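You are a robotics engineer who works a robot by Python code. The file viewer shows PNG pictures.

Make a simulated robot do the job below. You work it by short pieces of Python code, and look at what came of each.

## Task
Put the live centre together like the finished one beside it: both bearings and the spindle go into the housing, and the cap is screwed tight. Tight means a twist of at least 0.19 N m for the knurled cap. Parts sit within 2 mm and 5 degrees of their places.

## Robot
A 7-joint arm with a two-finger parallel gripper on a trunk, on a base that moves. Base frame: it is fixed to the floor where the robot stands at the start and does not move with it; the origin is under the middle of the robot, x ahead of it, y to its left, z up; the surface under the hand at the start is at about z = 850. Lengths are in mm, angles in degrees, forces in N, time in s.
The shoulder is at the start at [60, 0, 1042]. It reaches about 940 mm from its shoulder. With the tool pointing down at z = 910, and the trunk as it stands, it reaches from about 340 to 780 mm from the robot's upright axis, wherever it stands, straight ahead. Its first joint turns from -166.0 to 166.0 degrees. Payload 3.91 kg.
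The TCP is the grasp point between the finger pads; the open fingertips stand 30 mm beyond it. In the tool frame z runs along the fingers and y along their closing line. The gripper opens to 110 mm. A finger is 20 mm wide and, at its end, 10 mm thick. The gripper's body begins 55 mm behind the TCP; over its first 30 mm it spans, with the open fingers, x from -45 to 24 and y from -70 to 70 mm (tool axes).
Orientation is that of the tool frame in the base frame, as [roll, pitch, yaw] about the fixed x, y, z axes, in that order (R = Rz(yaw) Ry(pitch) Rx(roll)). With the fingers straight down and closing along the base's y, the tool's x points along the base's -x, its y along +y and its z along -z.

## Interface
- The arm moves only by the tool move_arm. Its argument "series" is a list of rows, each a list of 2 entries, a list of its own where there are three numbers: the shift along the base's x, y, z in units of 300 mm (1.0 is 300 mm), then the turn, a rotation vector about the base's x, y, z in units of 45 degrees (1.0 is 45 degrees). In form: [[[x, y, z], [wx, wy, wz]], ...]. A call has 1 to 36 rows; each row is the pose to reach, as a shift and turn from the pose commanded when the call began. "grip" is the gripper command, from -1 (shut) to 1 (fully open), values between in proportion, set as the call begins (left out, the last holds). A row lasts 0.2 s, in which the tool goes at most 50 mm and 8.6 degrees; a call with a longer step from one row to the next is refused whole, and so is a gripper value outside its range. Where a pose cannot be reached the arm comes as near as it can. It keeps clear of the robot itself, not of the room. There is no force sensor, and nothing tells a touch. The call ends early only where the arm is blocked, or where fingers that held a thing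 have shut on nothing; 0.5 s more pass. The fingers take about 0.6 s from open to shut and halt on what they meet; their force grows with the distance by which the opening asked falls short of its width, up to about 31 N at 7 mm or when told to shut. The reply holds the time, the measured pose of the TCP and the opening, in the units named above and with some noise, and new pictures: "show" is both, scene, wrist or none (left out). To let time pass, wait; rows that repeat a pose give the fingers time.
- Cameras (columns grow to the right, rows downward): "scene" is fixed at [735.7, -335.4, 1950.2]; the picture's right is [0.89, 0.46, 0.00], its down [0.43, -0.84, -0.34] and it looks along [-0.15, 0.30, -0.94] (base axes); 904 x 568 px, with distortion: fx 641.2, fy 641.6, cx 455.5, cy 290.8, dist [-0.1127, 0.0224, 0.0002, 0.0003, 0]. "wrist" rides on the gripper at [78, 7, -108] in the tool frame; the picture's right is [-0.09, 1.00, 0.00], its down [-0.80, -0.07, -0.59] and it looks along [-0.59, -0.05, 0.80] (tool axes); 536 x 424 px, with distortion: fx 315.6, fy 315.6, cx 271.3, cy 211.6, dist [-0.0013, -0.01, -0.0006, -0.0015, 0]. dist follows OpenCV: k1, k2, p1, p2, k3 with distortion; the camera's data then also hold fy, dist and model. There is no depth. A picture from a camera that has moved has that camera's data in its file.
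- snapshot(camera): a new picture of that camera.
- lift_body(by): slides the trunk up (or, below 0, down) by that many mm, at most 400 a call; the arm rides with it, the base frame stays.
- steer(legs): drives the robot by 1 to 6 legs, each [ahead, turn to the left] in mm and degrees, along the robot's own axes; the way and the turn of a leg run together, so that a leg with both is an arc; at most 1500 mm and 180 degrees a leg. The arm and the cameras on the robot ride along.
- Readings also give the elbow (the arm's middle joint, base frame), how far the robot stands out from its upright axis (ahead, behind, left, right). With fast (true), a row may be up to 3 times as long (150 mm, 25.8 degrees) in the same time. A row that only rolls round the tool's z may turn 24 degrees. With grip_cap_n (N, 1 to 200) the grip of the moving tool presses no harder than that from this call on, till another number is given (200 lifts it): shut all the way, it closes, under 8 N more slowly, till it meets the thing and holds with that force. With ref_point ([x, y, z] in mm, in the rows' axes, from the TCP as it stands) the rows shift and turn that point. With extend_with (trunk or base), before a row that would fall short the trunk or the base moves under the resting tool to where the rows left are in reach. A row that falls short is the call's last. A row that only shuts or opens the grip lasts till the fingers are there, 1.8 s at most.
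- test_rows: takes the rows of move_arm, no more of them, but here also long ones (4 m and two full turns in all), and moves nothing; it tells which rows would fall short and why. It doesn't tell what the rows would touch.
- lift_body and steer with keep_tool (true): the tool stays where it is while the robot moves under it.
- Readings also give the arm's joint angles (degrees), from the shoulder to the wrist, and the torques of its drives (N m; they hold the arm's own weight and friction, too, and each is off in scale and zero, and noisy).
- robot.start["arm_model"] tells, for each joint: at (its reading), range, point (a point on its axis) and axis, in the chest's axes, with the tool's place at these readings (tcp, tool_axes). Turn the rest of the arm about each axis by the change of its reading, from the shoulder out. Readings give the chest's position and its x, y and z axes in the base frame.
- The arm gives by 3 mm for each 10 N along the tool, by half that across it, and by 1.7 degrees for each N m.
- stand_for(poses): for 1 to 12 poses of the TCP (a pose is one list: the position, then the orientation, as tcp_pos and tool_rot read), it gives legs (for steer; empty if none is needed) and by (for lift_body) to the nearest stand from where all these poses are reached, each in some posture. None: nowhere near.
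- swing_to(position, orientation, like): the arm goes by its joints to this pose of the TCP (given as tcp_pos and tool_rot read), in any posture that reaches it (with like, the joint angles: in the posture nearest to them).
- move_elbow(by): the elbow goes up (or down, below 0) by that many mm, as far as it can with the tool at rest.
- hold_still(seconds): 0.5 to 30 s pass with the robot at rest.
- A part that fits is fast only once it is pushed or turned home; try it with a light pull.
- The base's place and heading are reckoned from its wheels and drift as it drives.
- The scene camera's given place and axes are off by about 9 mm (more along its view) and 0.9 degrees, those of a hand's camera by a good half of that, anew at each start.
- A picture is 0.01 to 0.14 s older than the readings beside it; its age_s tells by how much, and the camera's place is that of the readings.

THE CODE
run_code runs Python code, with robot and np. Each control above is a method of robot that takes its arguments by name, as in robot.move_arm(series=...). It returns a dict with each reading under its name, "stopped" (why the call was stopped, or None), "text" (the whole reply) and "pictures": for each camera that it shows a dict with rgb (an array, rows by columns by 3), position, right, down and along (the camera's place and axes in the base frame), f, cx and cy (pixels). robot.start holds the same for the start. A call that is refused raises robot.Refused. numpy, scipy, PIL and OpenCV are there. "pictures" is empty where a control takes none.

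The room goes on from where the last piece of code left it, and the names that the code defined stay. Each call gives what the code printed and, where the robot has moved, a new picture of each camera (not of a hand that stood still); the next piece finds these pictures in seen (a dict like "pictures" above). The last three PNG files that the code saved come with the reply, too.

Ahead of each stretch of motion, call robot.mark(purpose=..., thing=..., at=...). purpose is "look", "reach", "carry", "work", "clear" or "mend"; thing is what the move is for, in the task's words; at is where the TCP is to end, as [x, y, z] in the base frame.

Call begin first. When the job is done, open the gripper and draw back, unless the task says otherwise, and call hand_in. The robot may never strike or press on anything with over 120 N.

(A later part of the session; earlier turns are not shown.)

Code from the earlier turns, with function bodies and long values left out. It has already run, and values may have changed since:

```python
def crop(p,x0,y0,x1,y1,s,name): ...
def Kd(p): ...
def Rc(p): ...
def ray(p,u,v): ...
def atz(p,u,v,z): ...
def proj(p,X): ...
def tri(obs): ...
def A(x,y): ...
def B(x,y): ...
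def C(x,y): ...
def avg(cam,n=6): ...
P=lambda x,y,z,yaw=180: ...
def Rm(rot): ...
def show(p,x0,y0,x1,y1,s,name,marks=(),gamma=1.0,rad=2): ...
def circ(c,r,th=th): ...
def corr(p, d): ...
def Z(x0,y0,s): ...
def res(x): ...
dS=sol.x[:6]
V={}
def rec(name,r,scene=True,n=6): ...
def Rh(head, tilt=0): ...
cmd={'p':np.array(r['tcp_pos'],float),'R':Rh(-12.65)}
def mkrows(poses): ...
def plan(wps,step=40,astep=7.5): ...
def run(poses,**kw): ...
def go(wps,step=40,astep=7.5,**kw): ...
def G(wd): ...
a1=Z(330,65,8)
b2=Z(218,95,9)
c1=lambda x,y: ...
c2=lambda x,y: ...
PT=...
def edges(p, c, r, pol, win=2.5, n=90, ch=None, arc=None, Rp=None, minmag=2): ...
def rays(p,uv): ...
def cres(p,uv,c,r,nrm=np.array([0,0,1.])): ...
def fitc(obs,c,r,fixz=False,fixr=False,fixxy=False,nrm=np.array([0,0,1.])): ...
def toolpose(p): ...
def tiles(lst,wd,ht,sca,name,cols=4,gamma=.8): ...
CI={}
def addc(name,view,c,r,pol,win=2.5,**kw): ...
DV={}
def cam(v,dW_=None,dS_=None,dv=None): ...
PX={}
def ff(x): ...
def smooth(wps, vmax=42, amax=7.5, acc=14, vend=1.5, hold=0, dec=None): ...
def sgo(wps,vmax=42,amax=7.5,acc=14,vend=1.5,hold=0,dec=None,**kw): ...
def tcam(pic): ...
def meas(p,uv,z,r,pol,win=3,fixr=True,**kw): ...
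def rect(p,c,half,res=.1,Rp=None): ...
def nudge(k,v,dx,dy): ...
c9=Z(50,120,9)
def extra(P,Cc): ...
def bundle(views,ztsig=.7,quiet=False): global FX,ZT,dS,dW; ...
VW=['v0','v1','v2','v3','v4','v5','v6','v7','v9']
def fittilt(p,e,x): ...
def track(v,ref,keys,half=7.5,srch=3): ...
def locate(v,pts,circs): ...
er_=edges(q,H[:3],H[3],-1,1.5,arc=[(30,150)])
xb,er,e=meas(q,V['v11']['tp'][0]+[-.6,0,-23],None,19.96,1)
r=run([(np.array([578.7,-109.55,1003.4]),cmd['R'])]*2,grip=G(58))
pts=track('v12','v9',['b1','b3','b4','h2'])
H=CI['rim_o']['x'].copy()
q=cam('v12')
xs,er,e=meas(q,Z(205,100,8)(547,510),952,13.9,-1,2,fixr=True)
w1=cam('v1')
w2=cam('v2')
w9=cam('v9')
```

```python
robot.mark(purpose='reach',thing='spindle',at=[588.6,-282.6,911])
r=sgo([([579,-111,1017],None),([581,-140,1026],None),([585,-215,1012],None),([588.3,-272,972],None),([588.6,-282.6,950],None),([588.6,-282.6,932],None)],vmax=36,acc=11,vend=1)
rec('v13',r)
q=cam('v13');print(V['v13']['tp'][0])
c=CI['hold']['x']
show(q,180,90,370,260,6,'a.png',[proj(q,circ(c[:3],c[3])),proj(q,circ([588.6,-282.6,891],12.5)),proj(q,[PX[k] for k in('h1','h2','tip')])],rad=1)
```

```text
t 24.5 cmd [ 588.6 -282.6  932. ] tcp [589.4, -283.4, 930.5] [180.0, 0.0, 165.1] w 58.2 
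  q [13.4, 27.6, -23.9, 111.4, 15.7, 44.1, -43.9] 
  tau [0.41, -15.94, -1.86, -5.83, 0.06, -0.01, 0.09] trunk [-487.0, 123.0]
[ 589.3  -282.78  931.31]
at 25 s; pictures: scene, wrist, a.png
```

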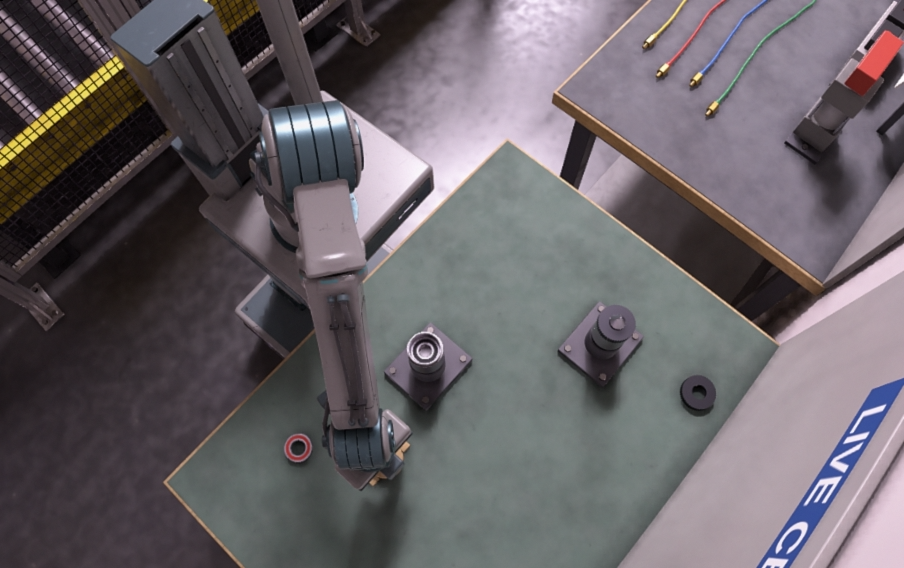

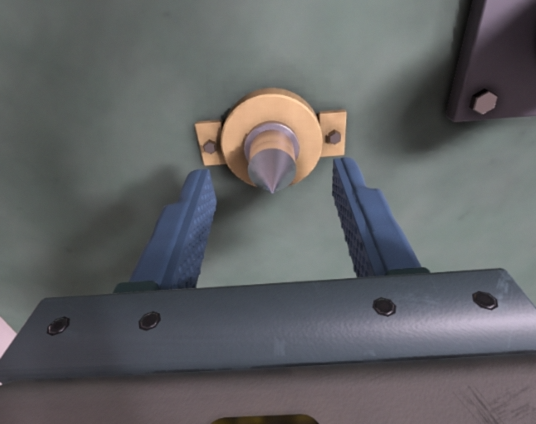

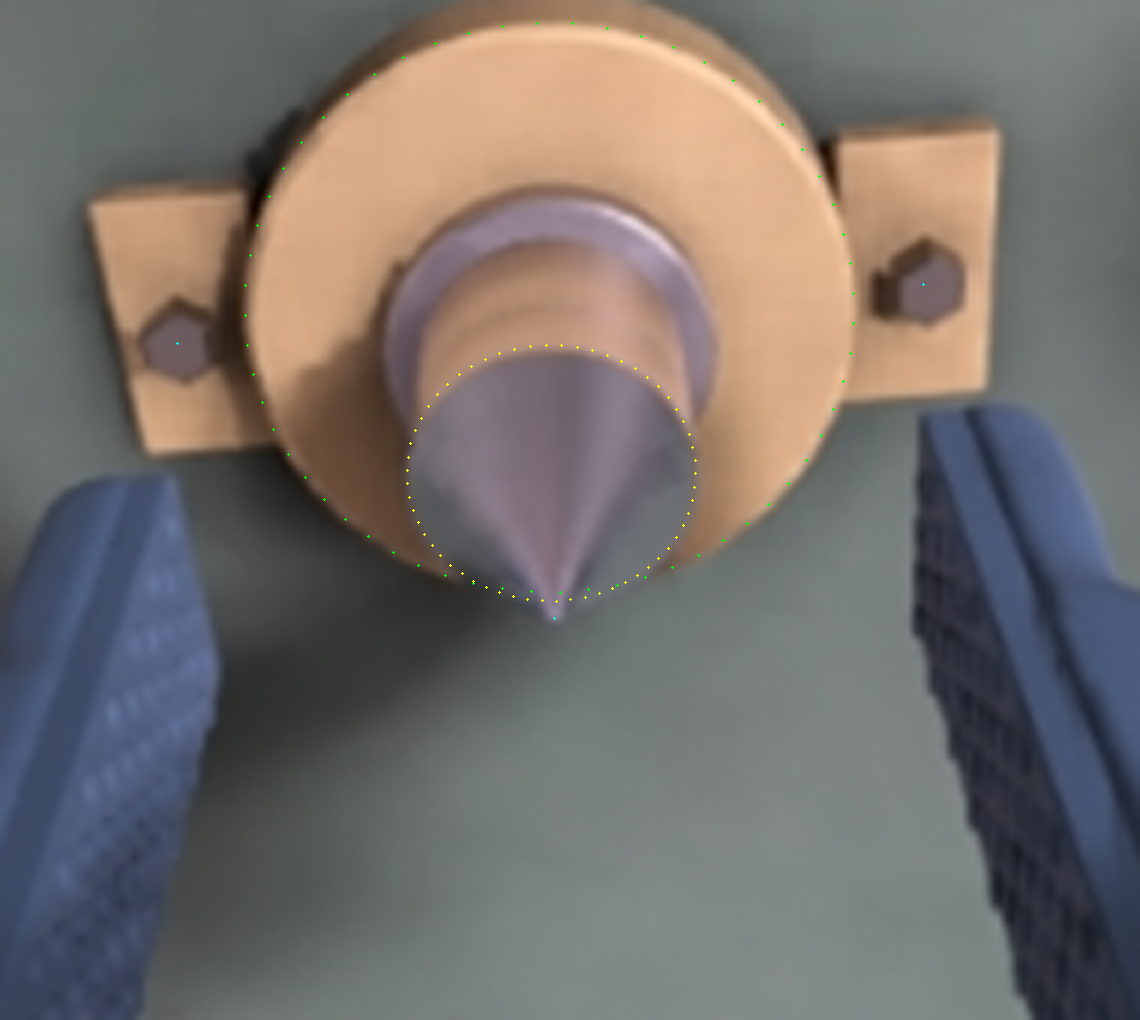

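```python
a13=Z(180,90,6)
PT['h1']['v13']=a13(178,345);PT['h2']['v13']=a13(928,286);PT['tip']['v13']=a13(556,619)
PT['b2']['v13']=tuple(track('v13','v1',['b2']).get('b2',(485.5,103)))
addc('hold','v13',CI['hold']['x'][:3],30,-1,2,arc=[(20,165),(210,235),(305,335)])
r=sgo([([588.1,-282.3,912.6],None)],vmax=10,acc=8,vend=.8,grip=G(40))
rec('v14',r,scene=False)
pts=track('v14','v13',['h1','h2','b2'],half=6)
q=locate('v14',pts,[]);print('true tcp',V['v14']['tp'][0]+DV['v14'][3:])
show(q,180,90,370,260,6,'a.png',[proj(q,circ(c[:3],c[3])),proj(q,circ([588.6,-282.6,891],12.5)),proj(q,[PX[k] for k in('h1','h2','tip')])],rad=1)
```

```text
b2 [0.3 0.4] 0.95 | 
hold v13 [ 588.65 -282.46  861.85   30.13] 0.19 48
t 25.7 cmd [ 588.1 -282.3  912.6] tcp [587.7, -282.1, 911.0] [180.0, 0.0, 165.1] w 40.0 
  q [14.3, 29.5, -22.8, 112.4, 16.9, 41.3, -45.0] 
  tau [0.76, -16.37, -1.86, -5.37, 0.12, 0.0, 0.04] trunk [-487.0, 123.0]
h1 [ 0.5 -0.2] 0.63 | h2 [1.  0.3] 0.93 | b2 [1.1 0.6] 0.99 | 
dv [-0.02  0.01  0.02 -0.68 -0.24 -0.49] chi2 1.7
true tcp [ 587.7  -283.08  911.63]
at 26 s; pictures: scene, wrist, a.png
```

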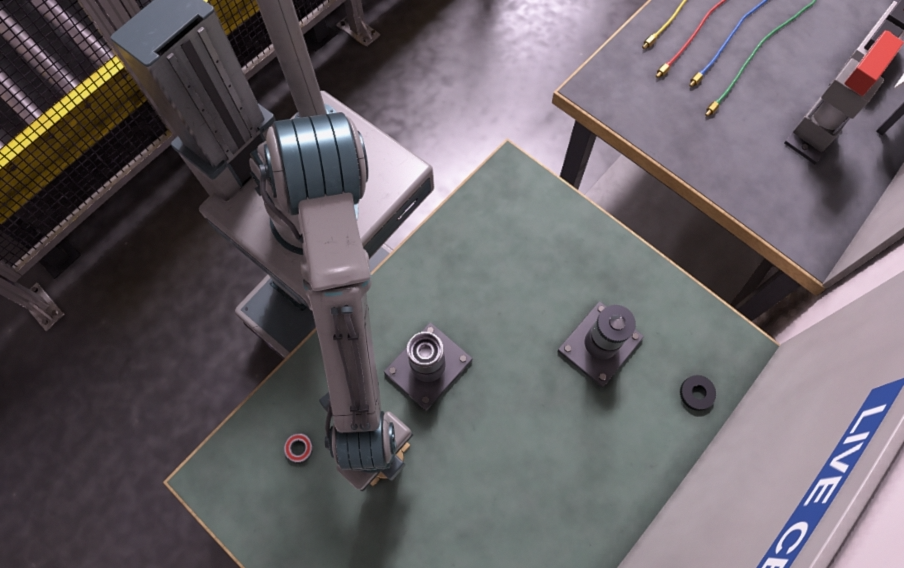

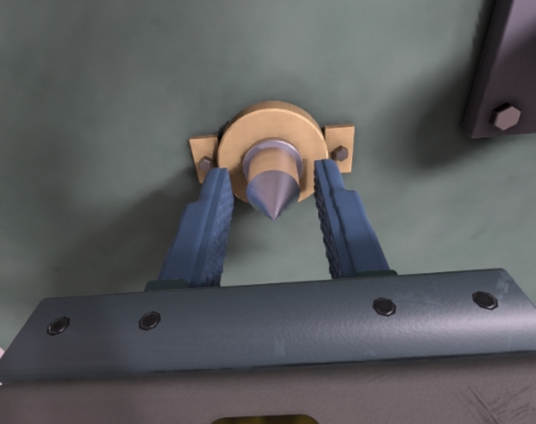

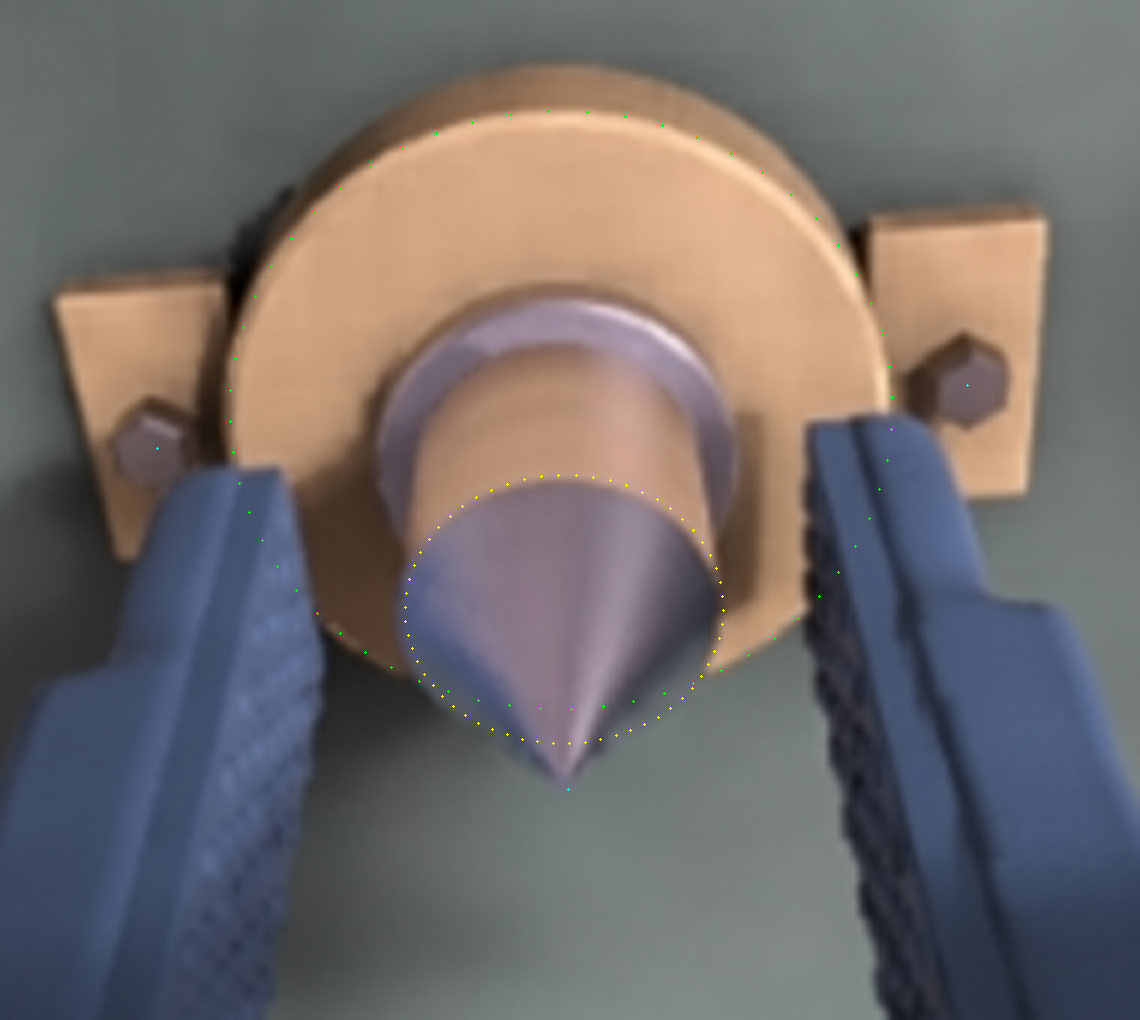

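```python
r=run([(cmd['p'],cmd['R'])],grip=-1)
rec('v15',r,scene=False)
pts=track('v15','v13',['h1','h2','b2'],half=5)
q=locate('v15',pts,[]);eh=edges(q,c[:3],c[3],-1,2,arc=[(15,165)]);q=locate('v15',pts,[(c,eh)]);print('true tcp',V['v15']['tp'][0]+DV['v15'][3:])
show(q,205,95,345,235,8,'a.png',[proj(q,circ(c[:3],c[3])),proj(q,circ([588.5,-282.5,891],12.5)),proj(q,[PX[k] for k in('h1','h2','tip')]),proj(q,circ([588.5,-282.5,866.6],16))],rad=1)
```

```text
t 26.3 cmd [ 588.1 -282.3  912.6] tcp [587.7, -282.1, 910.9] [180.0, 0.0, 165.1] w 24.2 
  q [14.4, 29.5, -22.8, 112.4, 16.9, 41.3, -45.0] 
  tau [0.51, -16.42, -2.18, -5.51, 0.05, 0.01, 0.04] trunk [-487.0, 123.0]
h1 [ 0.7 -0.1] 0.68 | h2 [1.1 0.4] 0.98 | b2 [1.2 0.6] 0.98 | 
dv [-0.02  0.02  0.03 -0.82 -0.32 -0.4 ] chi2 2.1
dv [-0.03  0.01  0.06 -0.51 -0.13 -0.75] chi2 8.3
true tcp [ 587.86 -282.97  911.26]
at 26 s; pictures: scene, wrist, a.png
```

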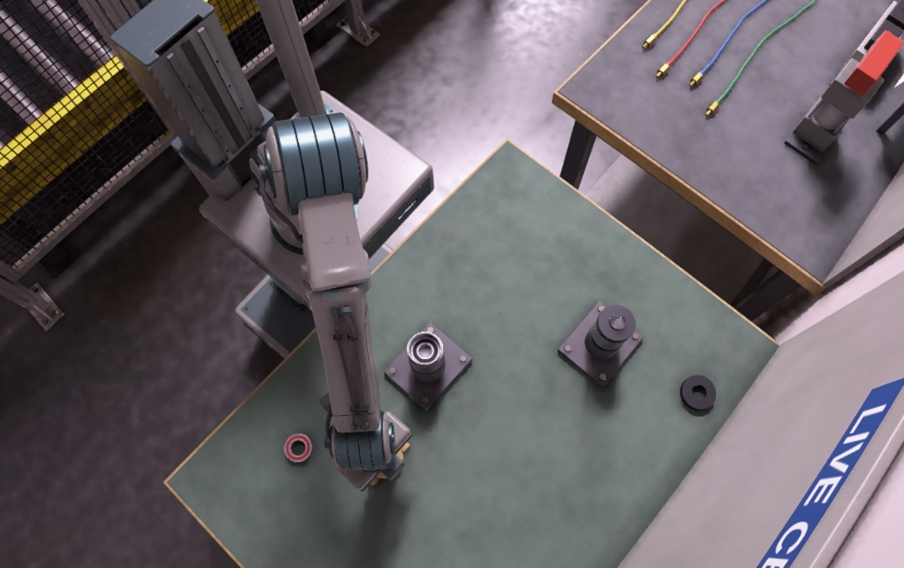

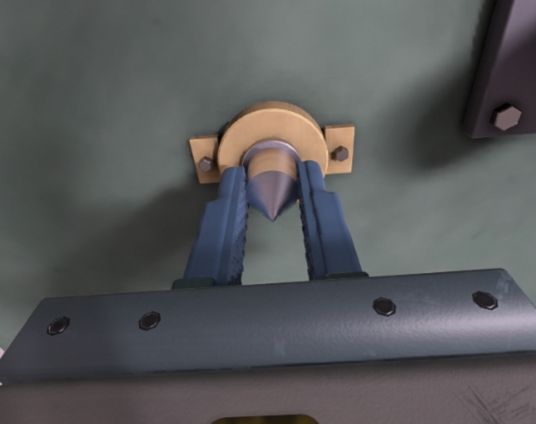

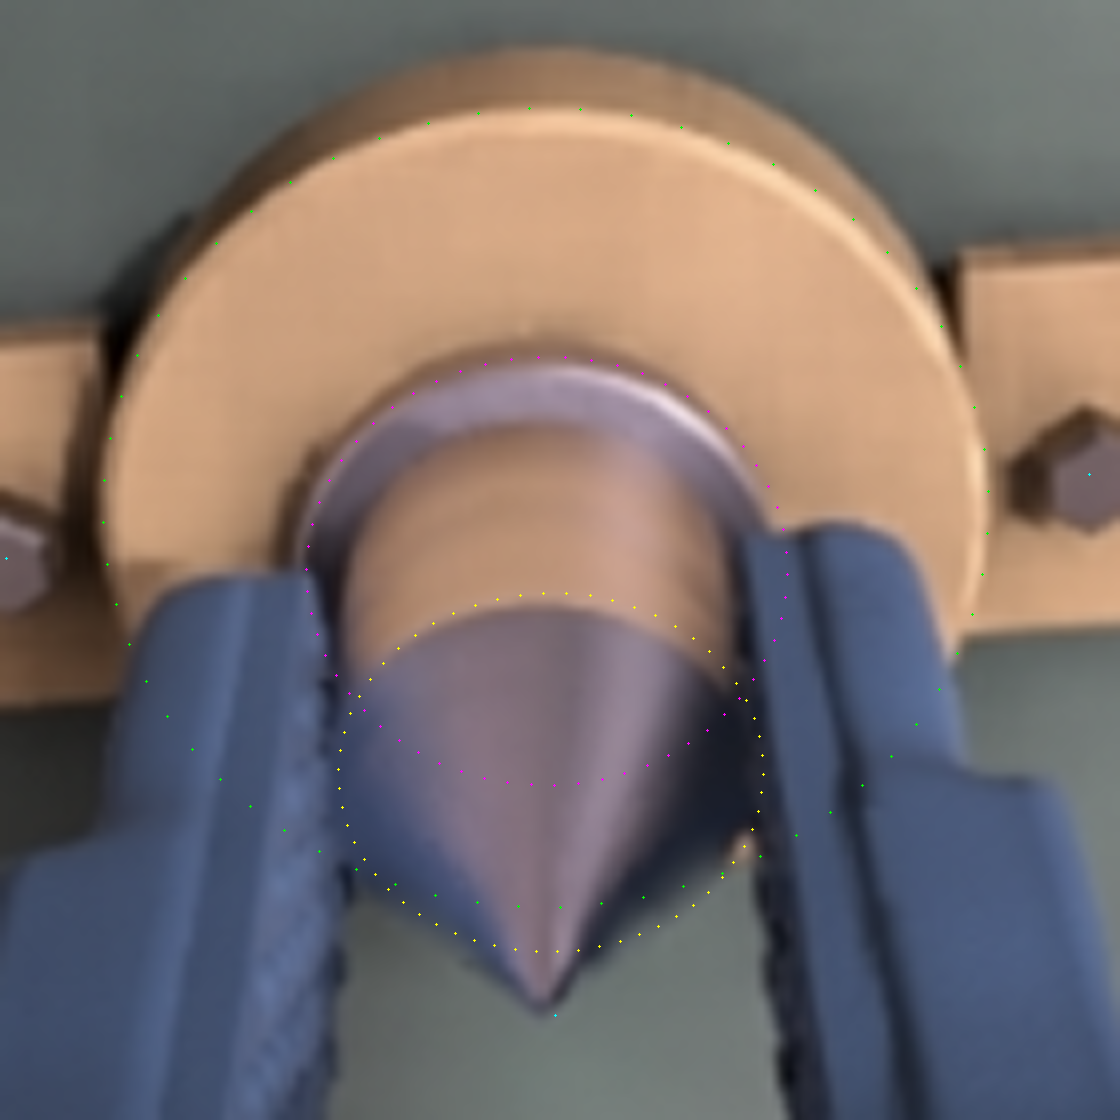

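```python
robot.mark(purpose='carry',thing='spindle into the housing',at=[578.4,-109,1004.5])
p1=plan([([588.1,-282.3,915],None),([588.1,-282.3,921],None),([588.1,-282.3,931],None)])
sv=dict(cmd);cmd['p']=p1[-1][0]
p2=smooth([([588,-280,955],None),([586,-250,1010],None),([582,-185,1050],None),([579,-130,1055],None),([578.3,-109.2,1046],None),([578.3,-109.2,1032],None)],vmax=36,acc=20,dec=6,vend=.8)
cmd.update(sv)
r=run(p1+p2)
rec('v16',r)
pts=track('v16','v9',['b1','b3','b4','h2'])
q=locate('v16',pts,[])
er_=edges(q,H[:3],H[3],-1,1.5,arc=[(10,170)])
q=locate('v16',pts,[(H,er_)]);print('true tcp',V['v16']['tp'][0]+DV['v16'][3:])
show(q,205,90,345,230,8,'a.png',[proj(q,circ(H[:3],H[3]))],rad=1)
show(q,50,120,170,215,6,'c.png')
```

```text
t 29.5 cmd [ 578.3 -109.2 1032. ] tcp [579.6, -111.0, 1032.9] [180.0, 0.0, 165.1] w 24.2 
  q [-5.9, 2.6, -20.1, 124.9, 1.2, 52.6, -12.5] 
  tau [0.55, -9.64, -0.34, -7.35, 0.05, 0.17, 0.06] trunk [-487.0, 123.0]
b1 [-0.4  0.3] 0.95 | b3 [-0.3  0.1] 0.99 | b4 [-0.3 -0.1] 0.98 | h2 [-1.  -0.6] 0.87 | 
dv [ 0.02 -0.02  0.12  0.41 -0.05 -0.22] chi2 5.7
dv [ 0.06  0.01  0.12  0.5  -0.21 -0.08] chi2 9.4
true tcp [ 580.23 -110.26 1032.17]
at 29 s; pictures: scene, wrist, a.png, c.png
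```

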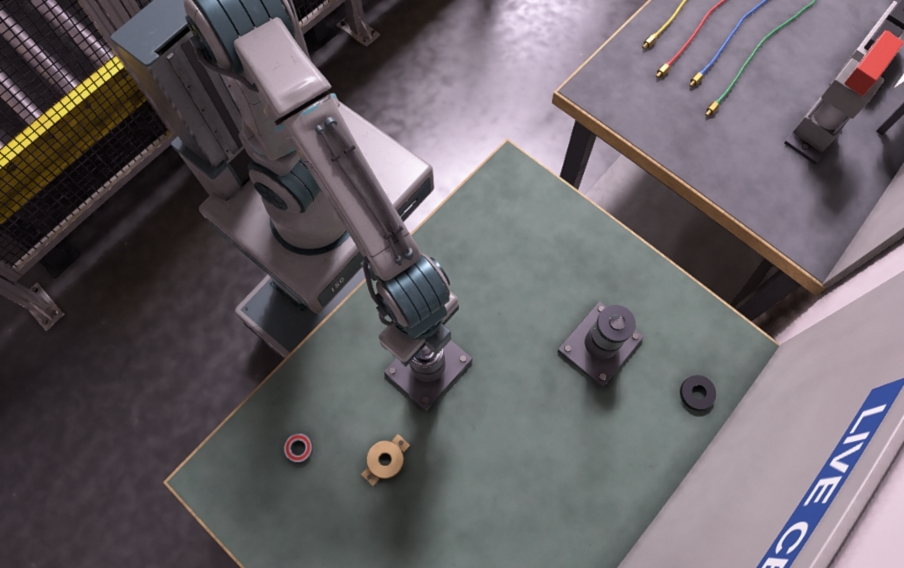

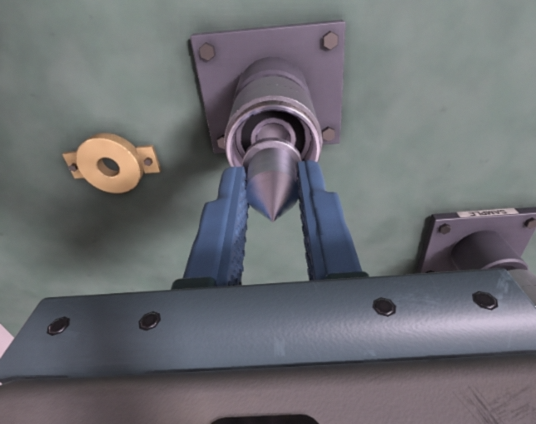

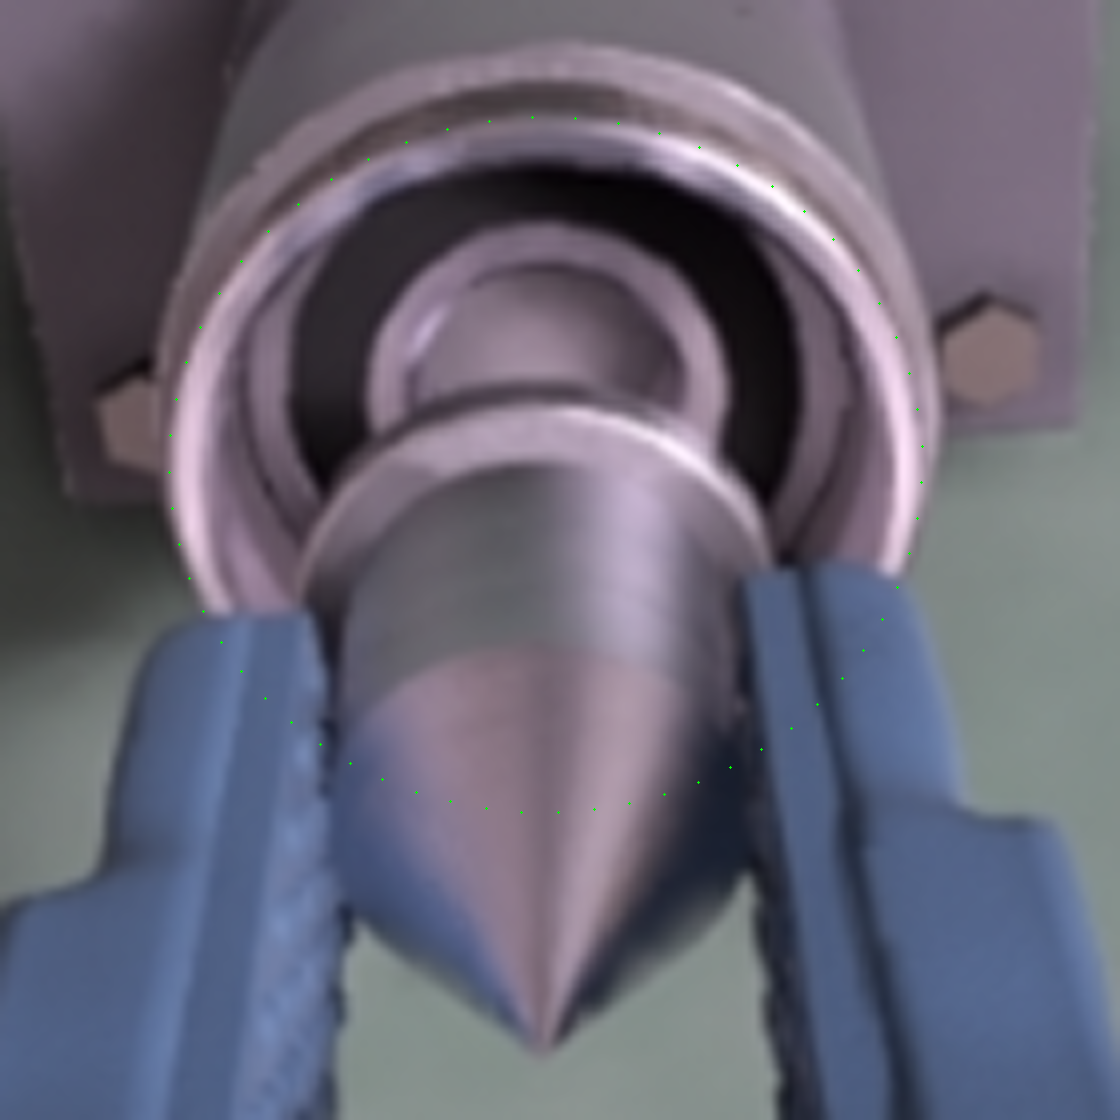

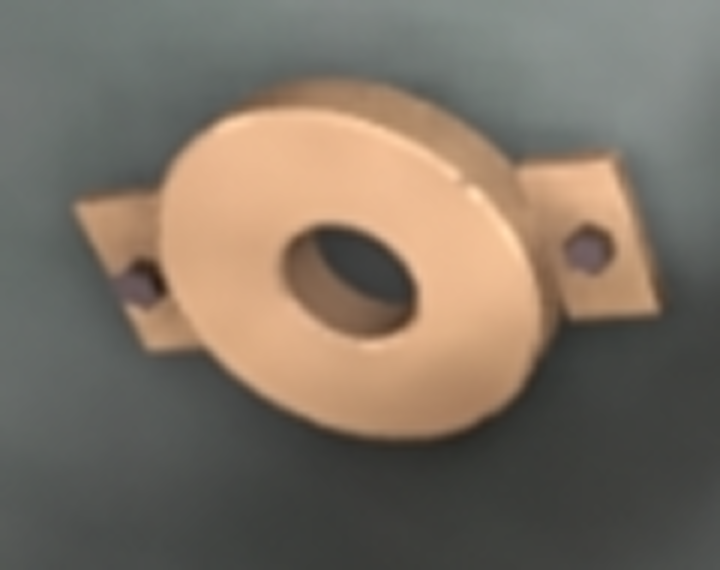

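```python
r=sgo([([577.7,-108.8,1021],None)],vmax=6,acc=5,vend=.5)
rec('v17',r,scene=False)
def loc_h(v,arc=[(10,170)]):
    pts=track(v,'v9',['b1','b3','b4','h2'])
    q=locate(v,pts,[])
    er_=edges(q,H[:3],H[3],-1,1.5,arc=arc)
    q=locate(v,pts,[(H,er_)]);print('true tcp',V[v]['tp'][0]+DV[v][3:]);return q
q=loc_h('v17')
def spin(v):
    q=cam(v);t=V[v]['tp'][0]+DV[v][3:];out=[]
    for dz,rr,arc in((-44.7,12.45,[(35,145)]),(-20,12.45,[(40,140)])):
        c0_=t+[.8,0,dz];e=edges(q,c0_,rr,0,2,arc=arc,ch=[1,-2,1.5]);x,er=fitc([(q,e)],c0_,rr,fixz=True,fixr=True);print(v,x[:3]-t,x[:3],er,len(e));out.append(e)
    print('tip',atz(q,*Z(205,90,8)(544,1050),t[2]+1.7)-t)
    return out
spin('v15');spin('v16');ee=spin('v17')
for v in('v16','v17'):
    qq=cam(v);e=edges(qq,np.r_[H[:2],955.3],13.8,-1,2,arc=[(40,140)]);e2=edges(qq,np.r_[H[:2],955.3],19.9,1,2,arc=[(350,40),(145,195)]);print('steel',fitc([(qq,e)],np.r_[H[:2],955.3],13.75,fixz=True,fixr=True),fitc([(qq,e2)],np.r_[H[:2],955.3],19.94,fixz=True,fixr=True))
show(q,205,90,345,230,8,'a.png',[proj(q,circ(H[:3],H[3])),*ee,e,e2],rad=1)
```

```text
t 30.5 cmd [ 577.7 -108.8 1021. ] tcp [578.7, -109.9, 1021.8] [180.0, 0.0, 165.1] w 24.2 
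  q [-5.8, 3.5, -20.0, 126.1, 1.6, 50.6, -12.9] 
  tau [0.58, -10.35, -0.41, -6.73, 0.09, -0.02, 0.05] trunk [-487.0, 123.0]
b1 [-0.3  0.6] 0.94 | b3 [-0.3  0.1] 0.99 | b4 [-0.4  0.3] 0.96 | h2 [-0.8  0.3] 0.91 | 
dv [-0.01 -0.01  0.06  0.27 -0.22  0.31] chi2 2.9
dv [ 0.03  0.08  0.06  0.57 -0.34  0.56] chi2 9.2
true tcp [ 579.09 -109.66 1021.07]
v15 [  0.88  -0.19 -44.7 ] [ 588.74 -283.16  866.56] 0.59 24
v15 [  0.45  -0.76 -20.  ] [ 588.31 -283.73  891.26] 1.25 17
tip [ 0.43 -0.06  1.7 ]
v16 [  1.02  -0.57 -44.7 ] [ 581.25 -110.84  987.47] 0.17 22
v16 [  0.84  -0.41 -20.  ] [ 581.07 -110.68 1012.17] 0.69 21
tip [ 0.43 -0.06  1.7 ]
v17 [  1.1  -0.4 -44.7] [ 580.19 -110.06  976.37] 0.3 21
v17 [  0.82  -0.23 -20.  ] [ 579.91 -109.89 1001.07] 0.51 22
tip [ 0.43 -0.06  1.7 ]
steel (array([ 579.19, -108.82,  955.3 ,   13.75]), 0.17) (array([ 579.44, -109.09,  955.3 ,   19.94]), 0.33)
steel (array([ 579.21, -108.87,  955.3 ,   13.75]), 0.28) (array([ 579.14, -109.03,  955.3 ,   19.94]), 0.59)
at 31 s; pictures: scene, wrist, a.png
```

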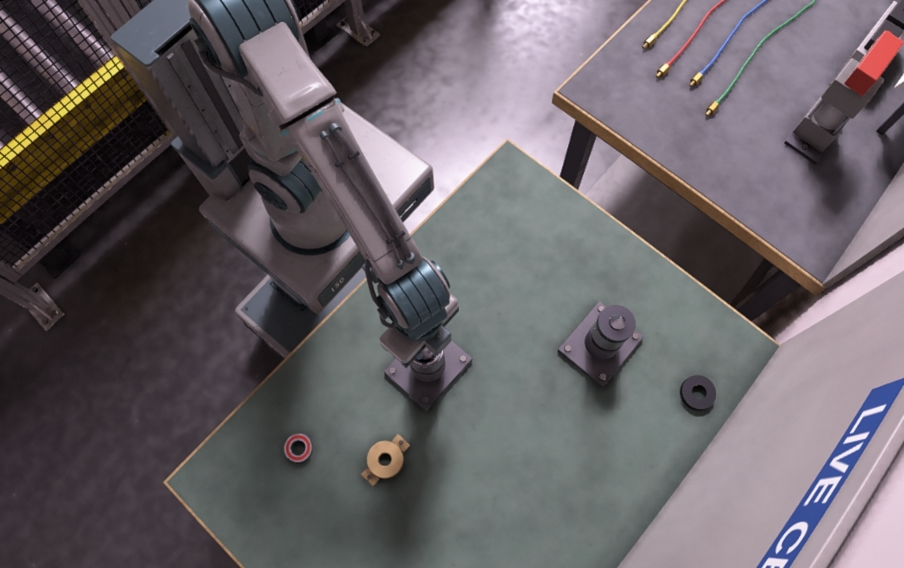

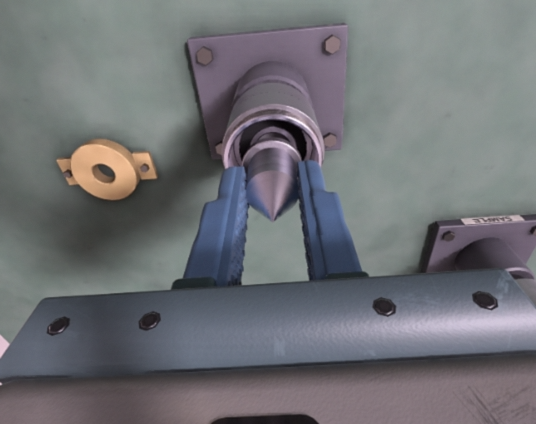

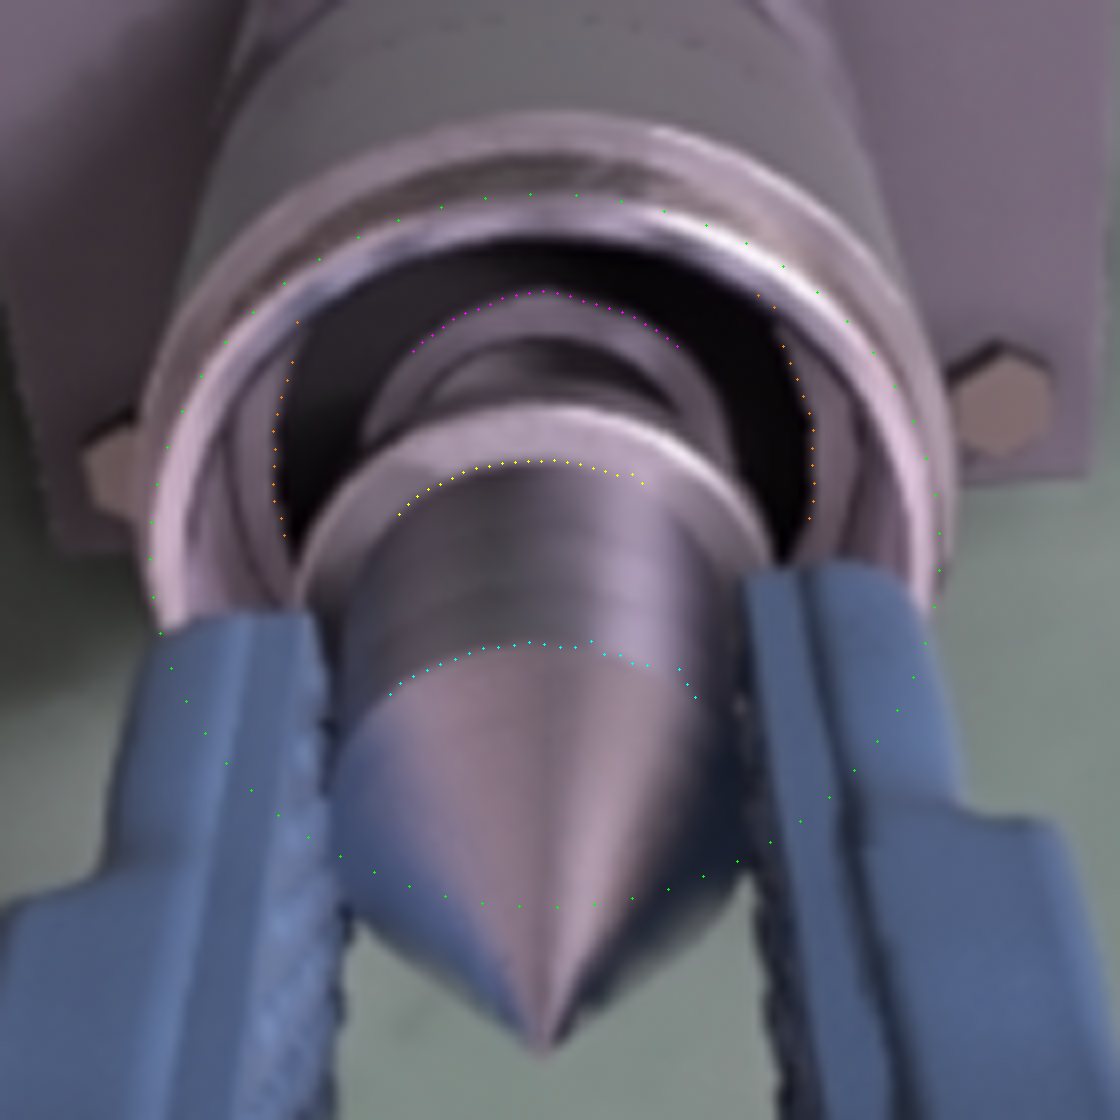

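```python
R_=cmd['R']
r=run([(np.array(a),R_) for a in([577.1,-108.1,1020.3],[577.0,-108.0,1019],[577.0,-108.0,1017.3],[577.05,-108.05,1015.3],[577.1,-108.1,1013.3],[577.1,-108.1,1012],[577.1,-108.1,1011.5])])
rec('v18',r,scene=False)
q=loc_h('v18');ee=spin('v18')
show(q,205,90,345,230,8,'a.png',[proj(q,circ(H[:3],H[3])),*ee],rad=1)
```

```text
t 32.2 cmd [ 577.1 -108.1 1011.5] tcp [578.3, -107.9, 1011.8] [180.0, 0.0, 165.1] w 24.2 
  q [-5.7, 4.3, -19.9, 127.1, 2.0, 48.8, -13.2] 
  tau [0.44, -9.9, -0.18, -6.67, 0.07, 0.02, 0.04] trunk [-487.0, 123.0]
b1 [-0.6  1. ] 0.94 | b3 [-0.5  0.6] 0.99 | b4 [-0.5  0.3] 0.96 | h2 [-0.9  0.6] 0.96 | 
dv [-0.02 -0.01  0.09  0.48 -0.52  0.24] chi2 3.9
dv [ 0.04  0.05  0.09  0.65 -0.73  0.47] chi2 8.6
true tcp [ 578.62 -108.34 1011.26]
v18 [  1.14  -0.34 -44.7 ] [ 579.75 -108.68  966.56] 0.15 25
v18 [  0.81  -0.31 -20.  ] [ 579.43 -108.65  991.26] 0.21 22
tip [ 0.43 -0.06  1.7 ]
at 32 s; pictures: scene, wrist, a.png
```

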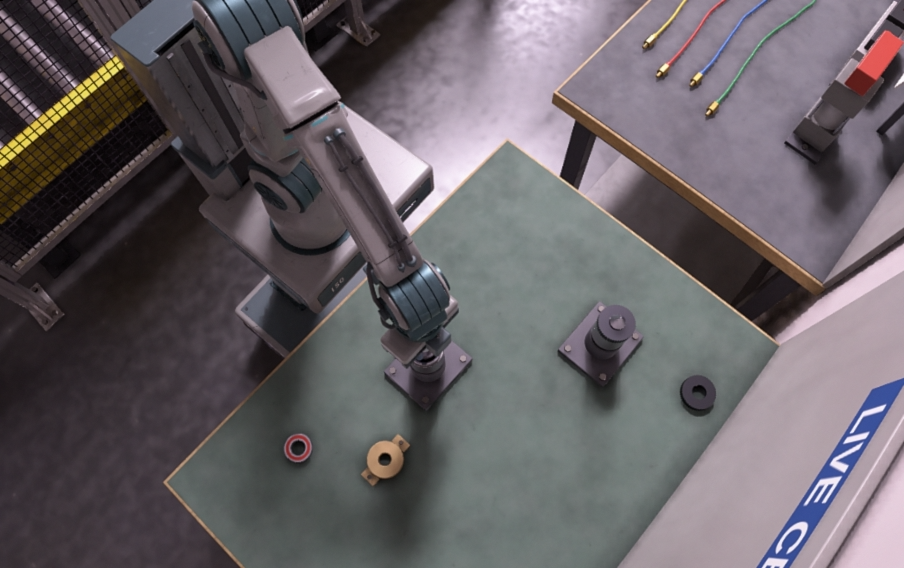

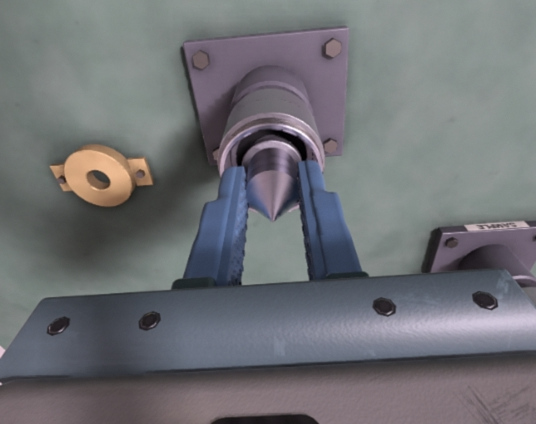

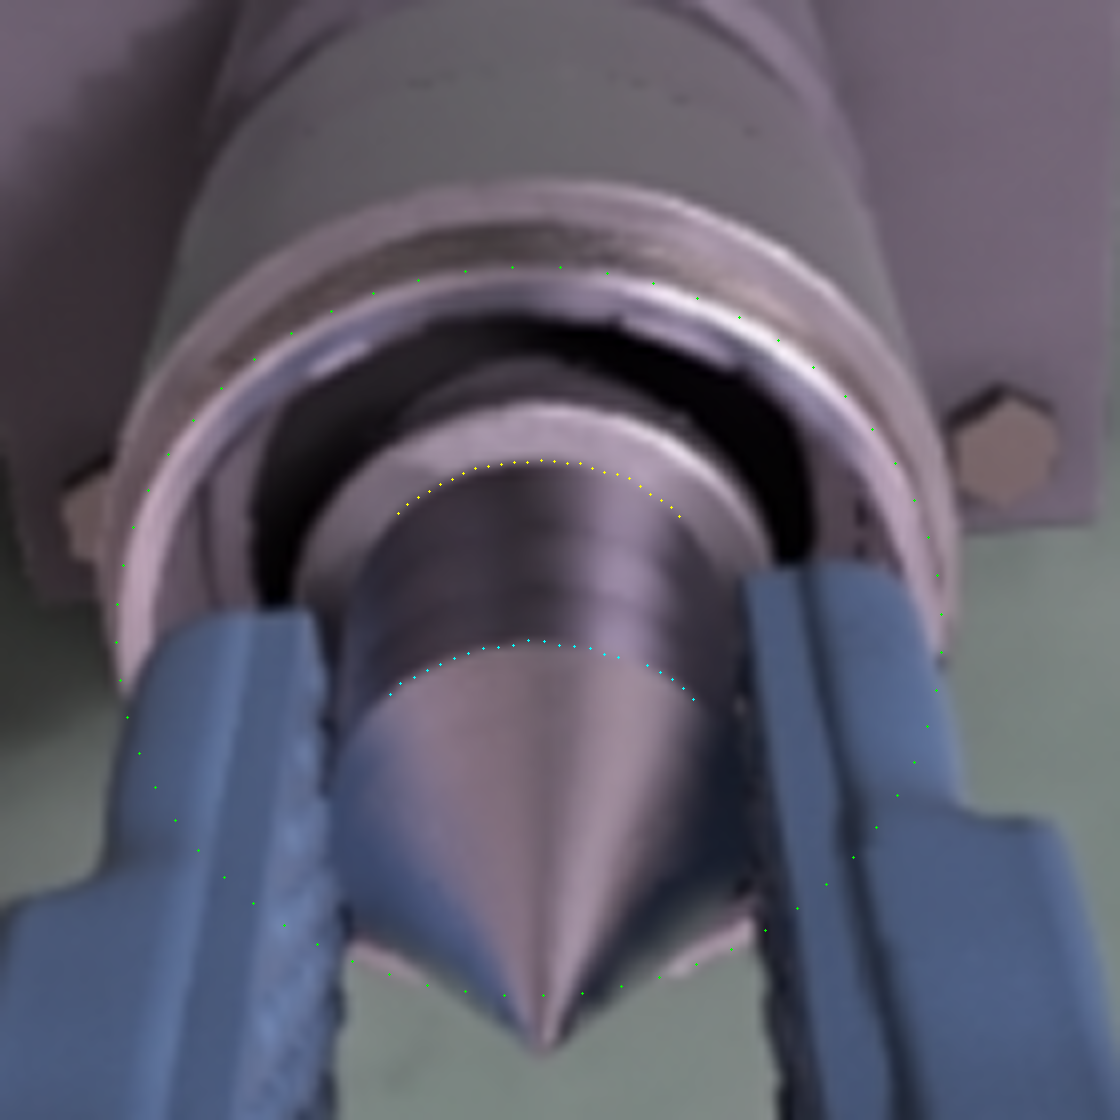

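```python
r=sgo([([577.0,-108.3,1002.3],None)],vmax=3,acc=3,vend=.7)
rec('v19',r,scene=False)
q=loc_h('v19',arc=[(25,160)]);ee=spin('v19')
show(q,205,90,345,230,8,'a.png',[proj(q,circ(H[:3],H[3])),*ee],rad=1)
```

```text
t 33.3 cmd [ 577.  -108.3 1002.3] tcp [578.6, -107.6, 1003.2] [180.0, 0.0, 165.1] w 24.2 
  q [-5.5, 5.2, -19.9, 127.7, 2.4, 47.4, -13.6] 
  tau [1.21, -8.13, -0.66, -5.22, 0.08, 0.04, 0.0] trunk [-487.0, 123.0]
b1 [1.5 0.5] 0.94 | b3 [ 1.5 -0.1] 0.99 | b4 [ 1.3 -0.3] 0.93 | h2 [1.1 0.5] 0.97 | 
dv [-0.02  0.07  0.06 -1.36  0.02  0.61] chi2 7.6
dv [ 0.01  0.11  0.06 -1.26 -0.08  0.69] chi2 8.4
true tcp [ 578.67 -108.74 1003.02]
v19 [  1.1   -0.43 -44.7 ] [ 579.77 -109.16  958.32] 0.13 20
v19 [  0.75  -0.35 -20.  ] [ 579.43 -109.09  983.02] 0.54 23
tip [ 0.43 -0.06  1.7 ]
at 33 s; pictures: scene, wrist, a.png
```

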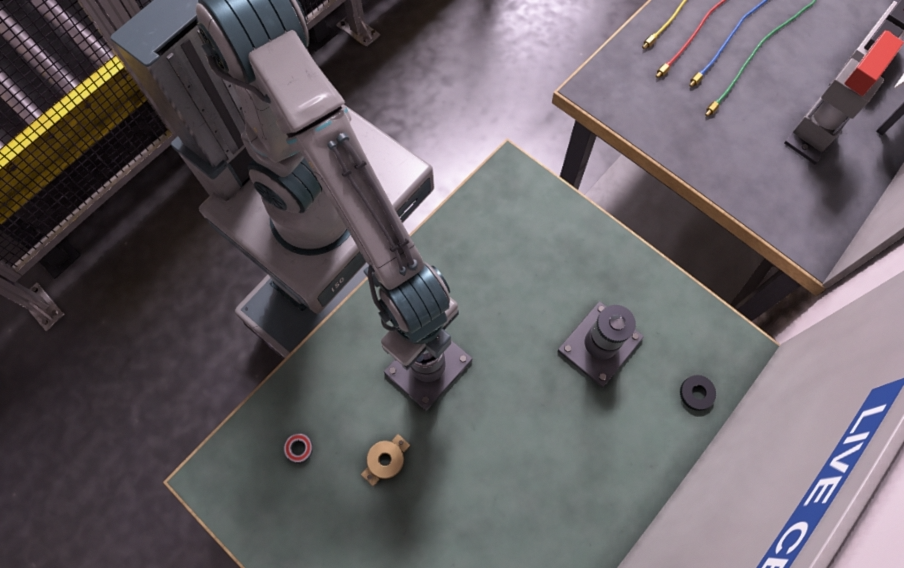

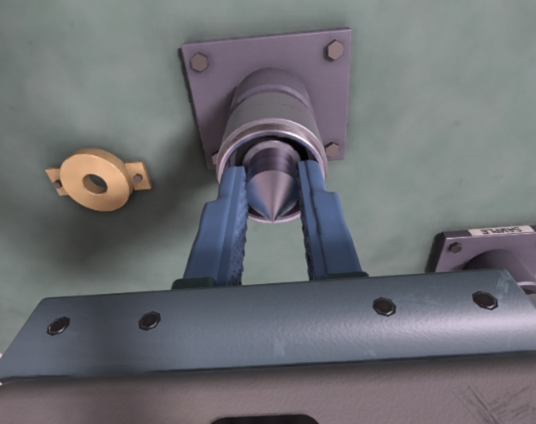

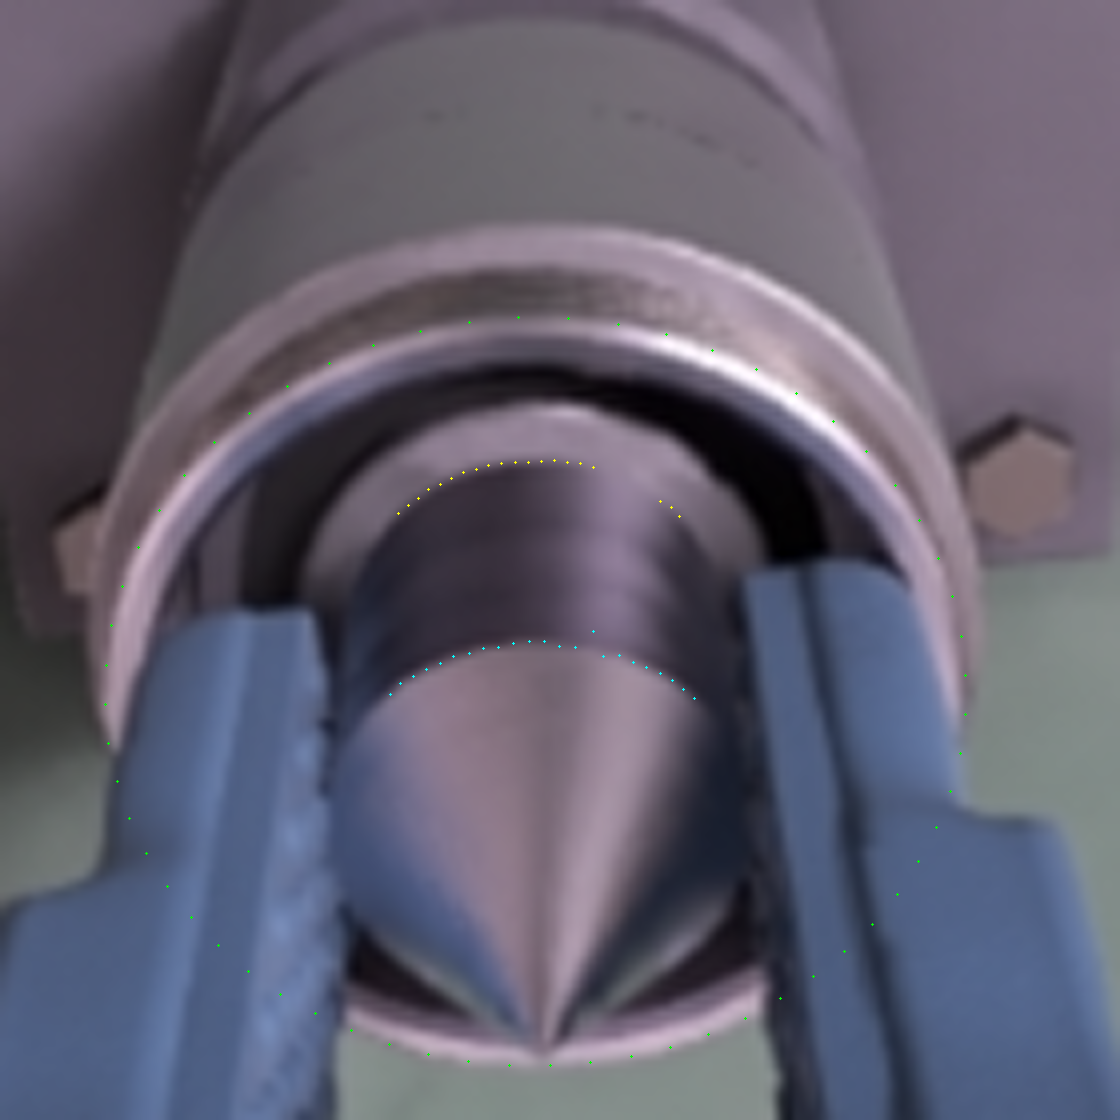

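```python
robot.mark(purpose='clear',thing='spindle',at=[577,-108.3,1045])
r=run([(np.array(a),R_) for a in([577,-108.3,1003.5],[577,-108.3,1004.5],[577,-108.3,1010],[577,-108.3,1021],[577,-108.3,1034],[576,-108.3,1042],[575,-108.3,1045])],grip=G(66))
rec('v20',r)
q=loc_h('v20',arc=[(300,240)])
show(q,205,80,345,220,8,'a.png',[proj(q,circ(H[:3],H[3])),proj(q,[[H[0],H[1],1004.7]]),proj(q,circ([H[0],H[1],983],12.5))],rad=1)
s20=corr(V['v20']['s'],dS);xr,er,e=meas(s20,[449,-331,860],None,23.3,-1,2,fixr=False);print('red',xr,er,len(e))
if er<.4 and len(e)>70:
    robot.mark(purpose='reach',thing='red bearing',at=[449,-331,884.6])
    r=sgo([([555,-125,1048],None),([505,-215,1015],None),([460,-310,940],None),([448.8,-331,903],None)],vmax=40,acc=14,vend=1)
    rec('v21',r)
    p=tcam(V['v21']['w']);x,er,e=meas(p,[0,0,43],None,20.25,1,4,ch=[0,.5,.5]);print(x,er,len(e))
    show(p,190,100,360,250,7,'b.png',[e],rad=1)
```

```text
t 35.1 cmd [ 575.  -108.3 1045. ] tcp [575.6, -106.1, 1044.5] [180.0, 0.1, 165.1] w 66.5 
  q [-5.9, 0.7, -19.6, 124.8, 0.3, 54.5, -11.6] 
  tau [0.68, -8.12, -0.46, -6.46, 0.09, 0.02, 0.08] trunk [-487.0, 123.0]
b1 [-0.9  0.2] 0.94 | b3 [-0.8  0.1] 0.99 | b4 [-0.7 -1.1] 0.88 | h2 [-1.4 -0.4] 0.82 | 
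dv [ 0.01 -0.04  0.14  0.72  0.2   0.08] chi2 11.6
dv [ 0.11 -0.05  0.15  0.56 -0.24  0.54] chi2 26.2
true tcp [ 574.52 -107.69 1045.12]
red [ 448.49 -330.97  860.     23.52] 0.15 90
t 37.6 cmd [ 448.8 -331.   903. ] tcp [449.6, -330.8, 904.6] [180.0, 0.0, 165.1] w 66.5 
  q [26.9, 26.9, -28.7, 120.6, 21.1, 37.2, -67.7] 
  tau [0.21, -15.42, -2.01, -4.84, 0.1, -0.02, 0.06] trunk [-487.0, 123.0]
[ 2.28  0.03 41.   20.25] 0.27 90
at 38 s; pictures: scene, wrist, a.png, b.png
```

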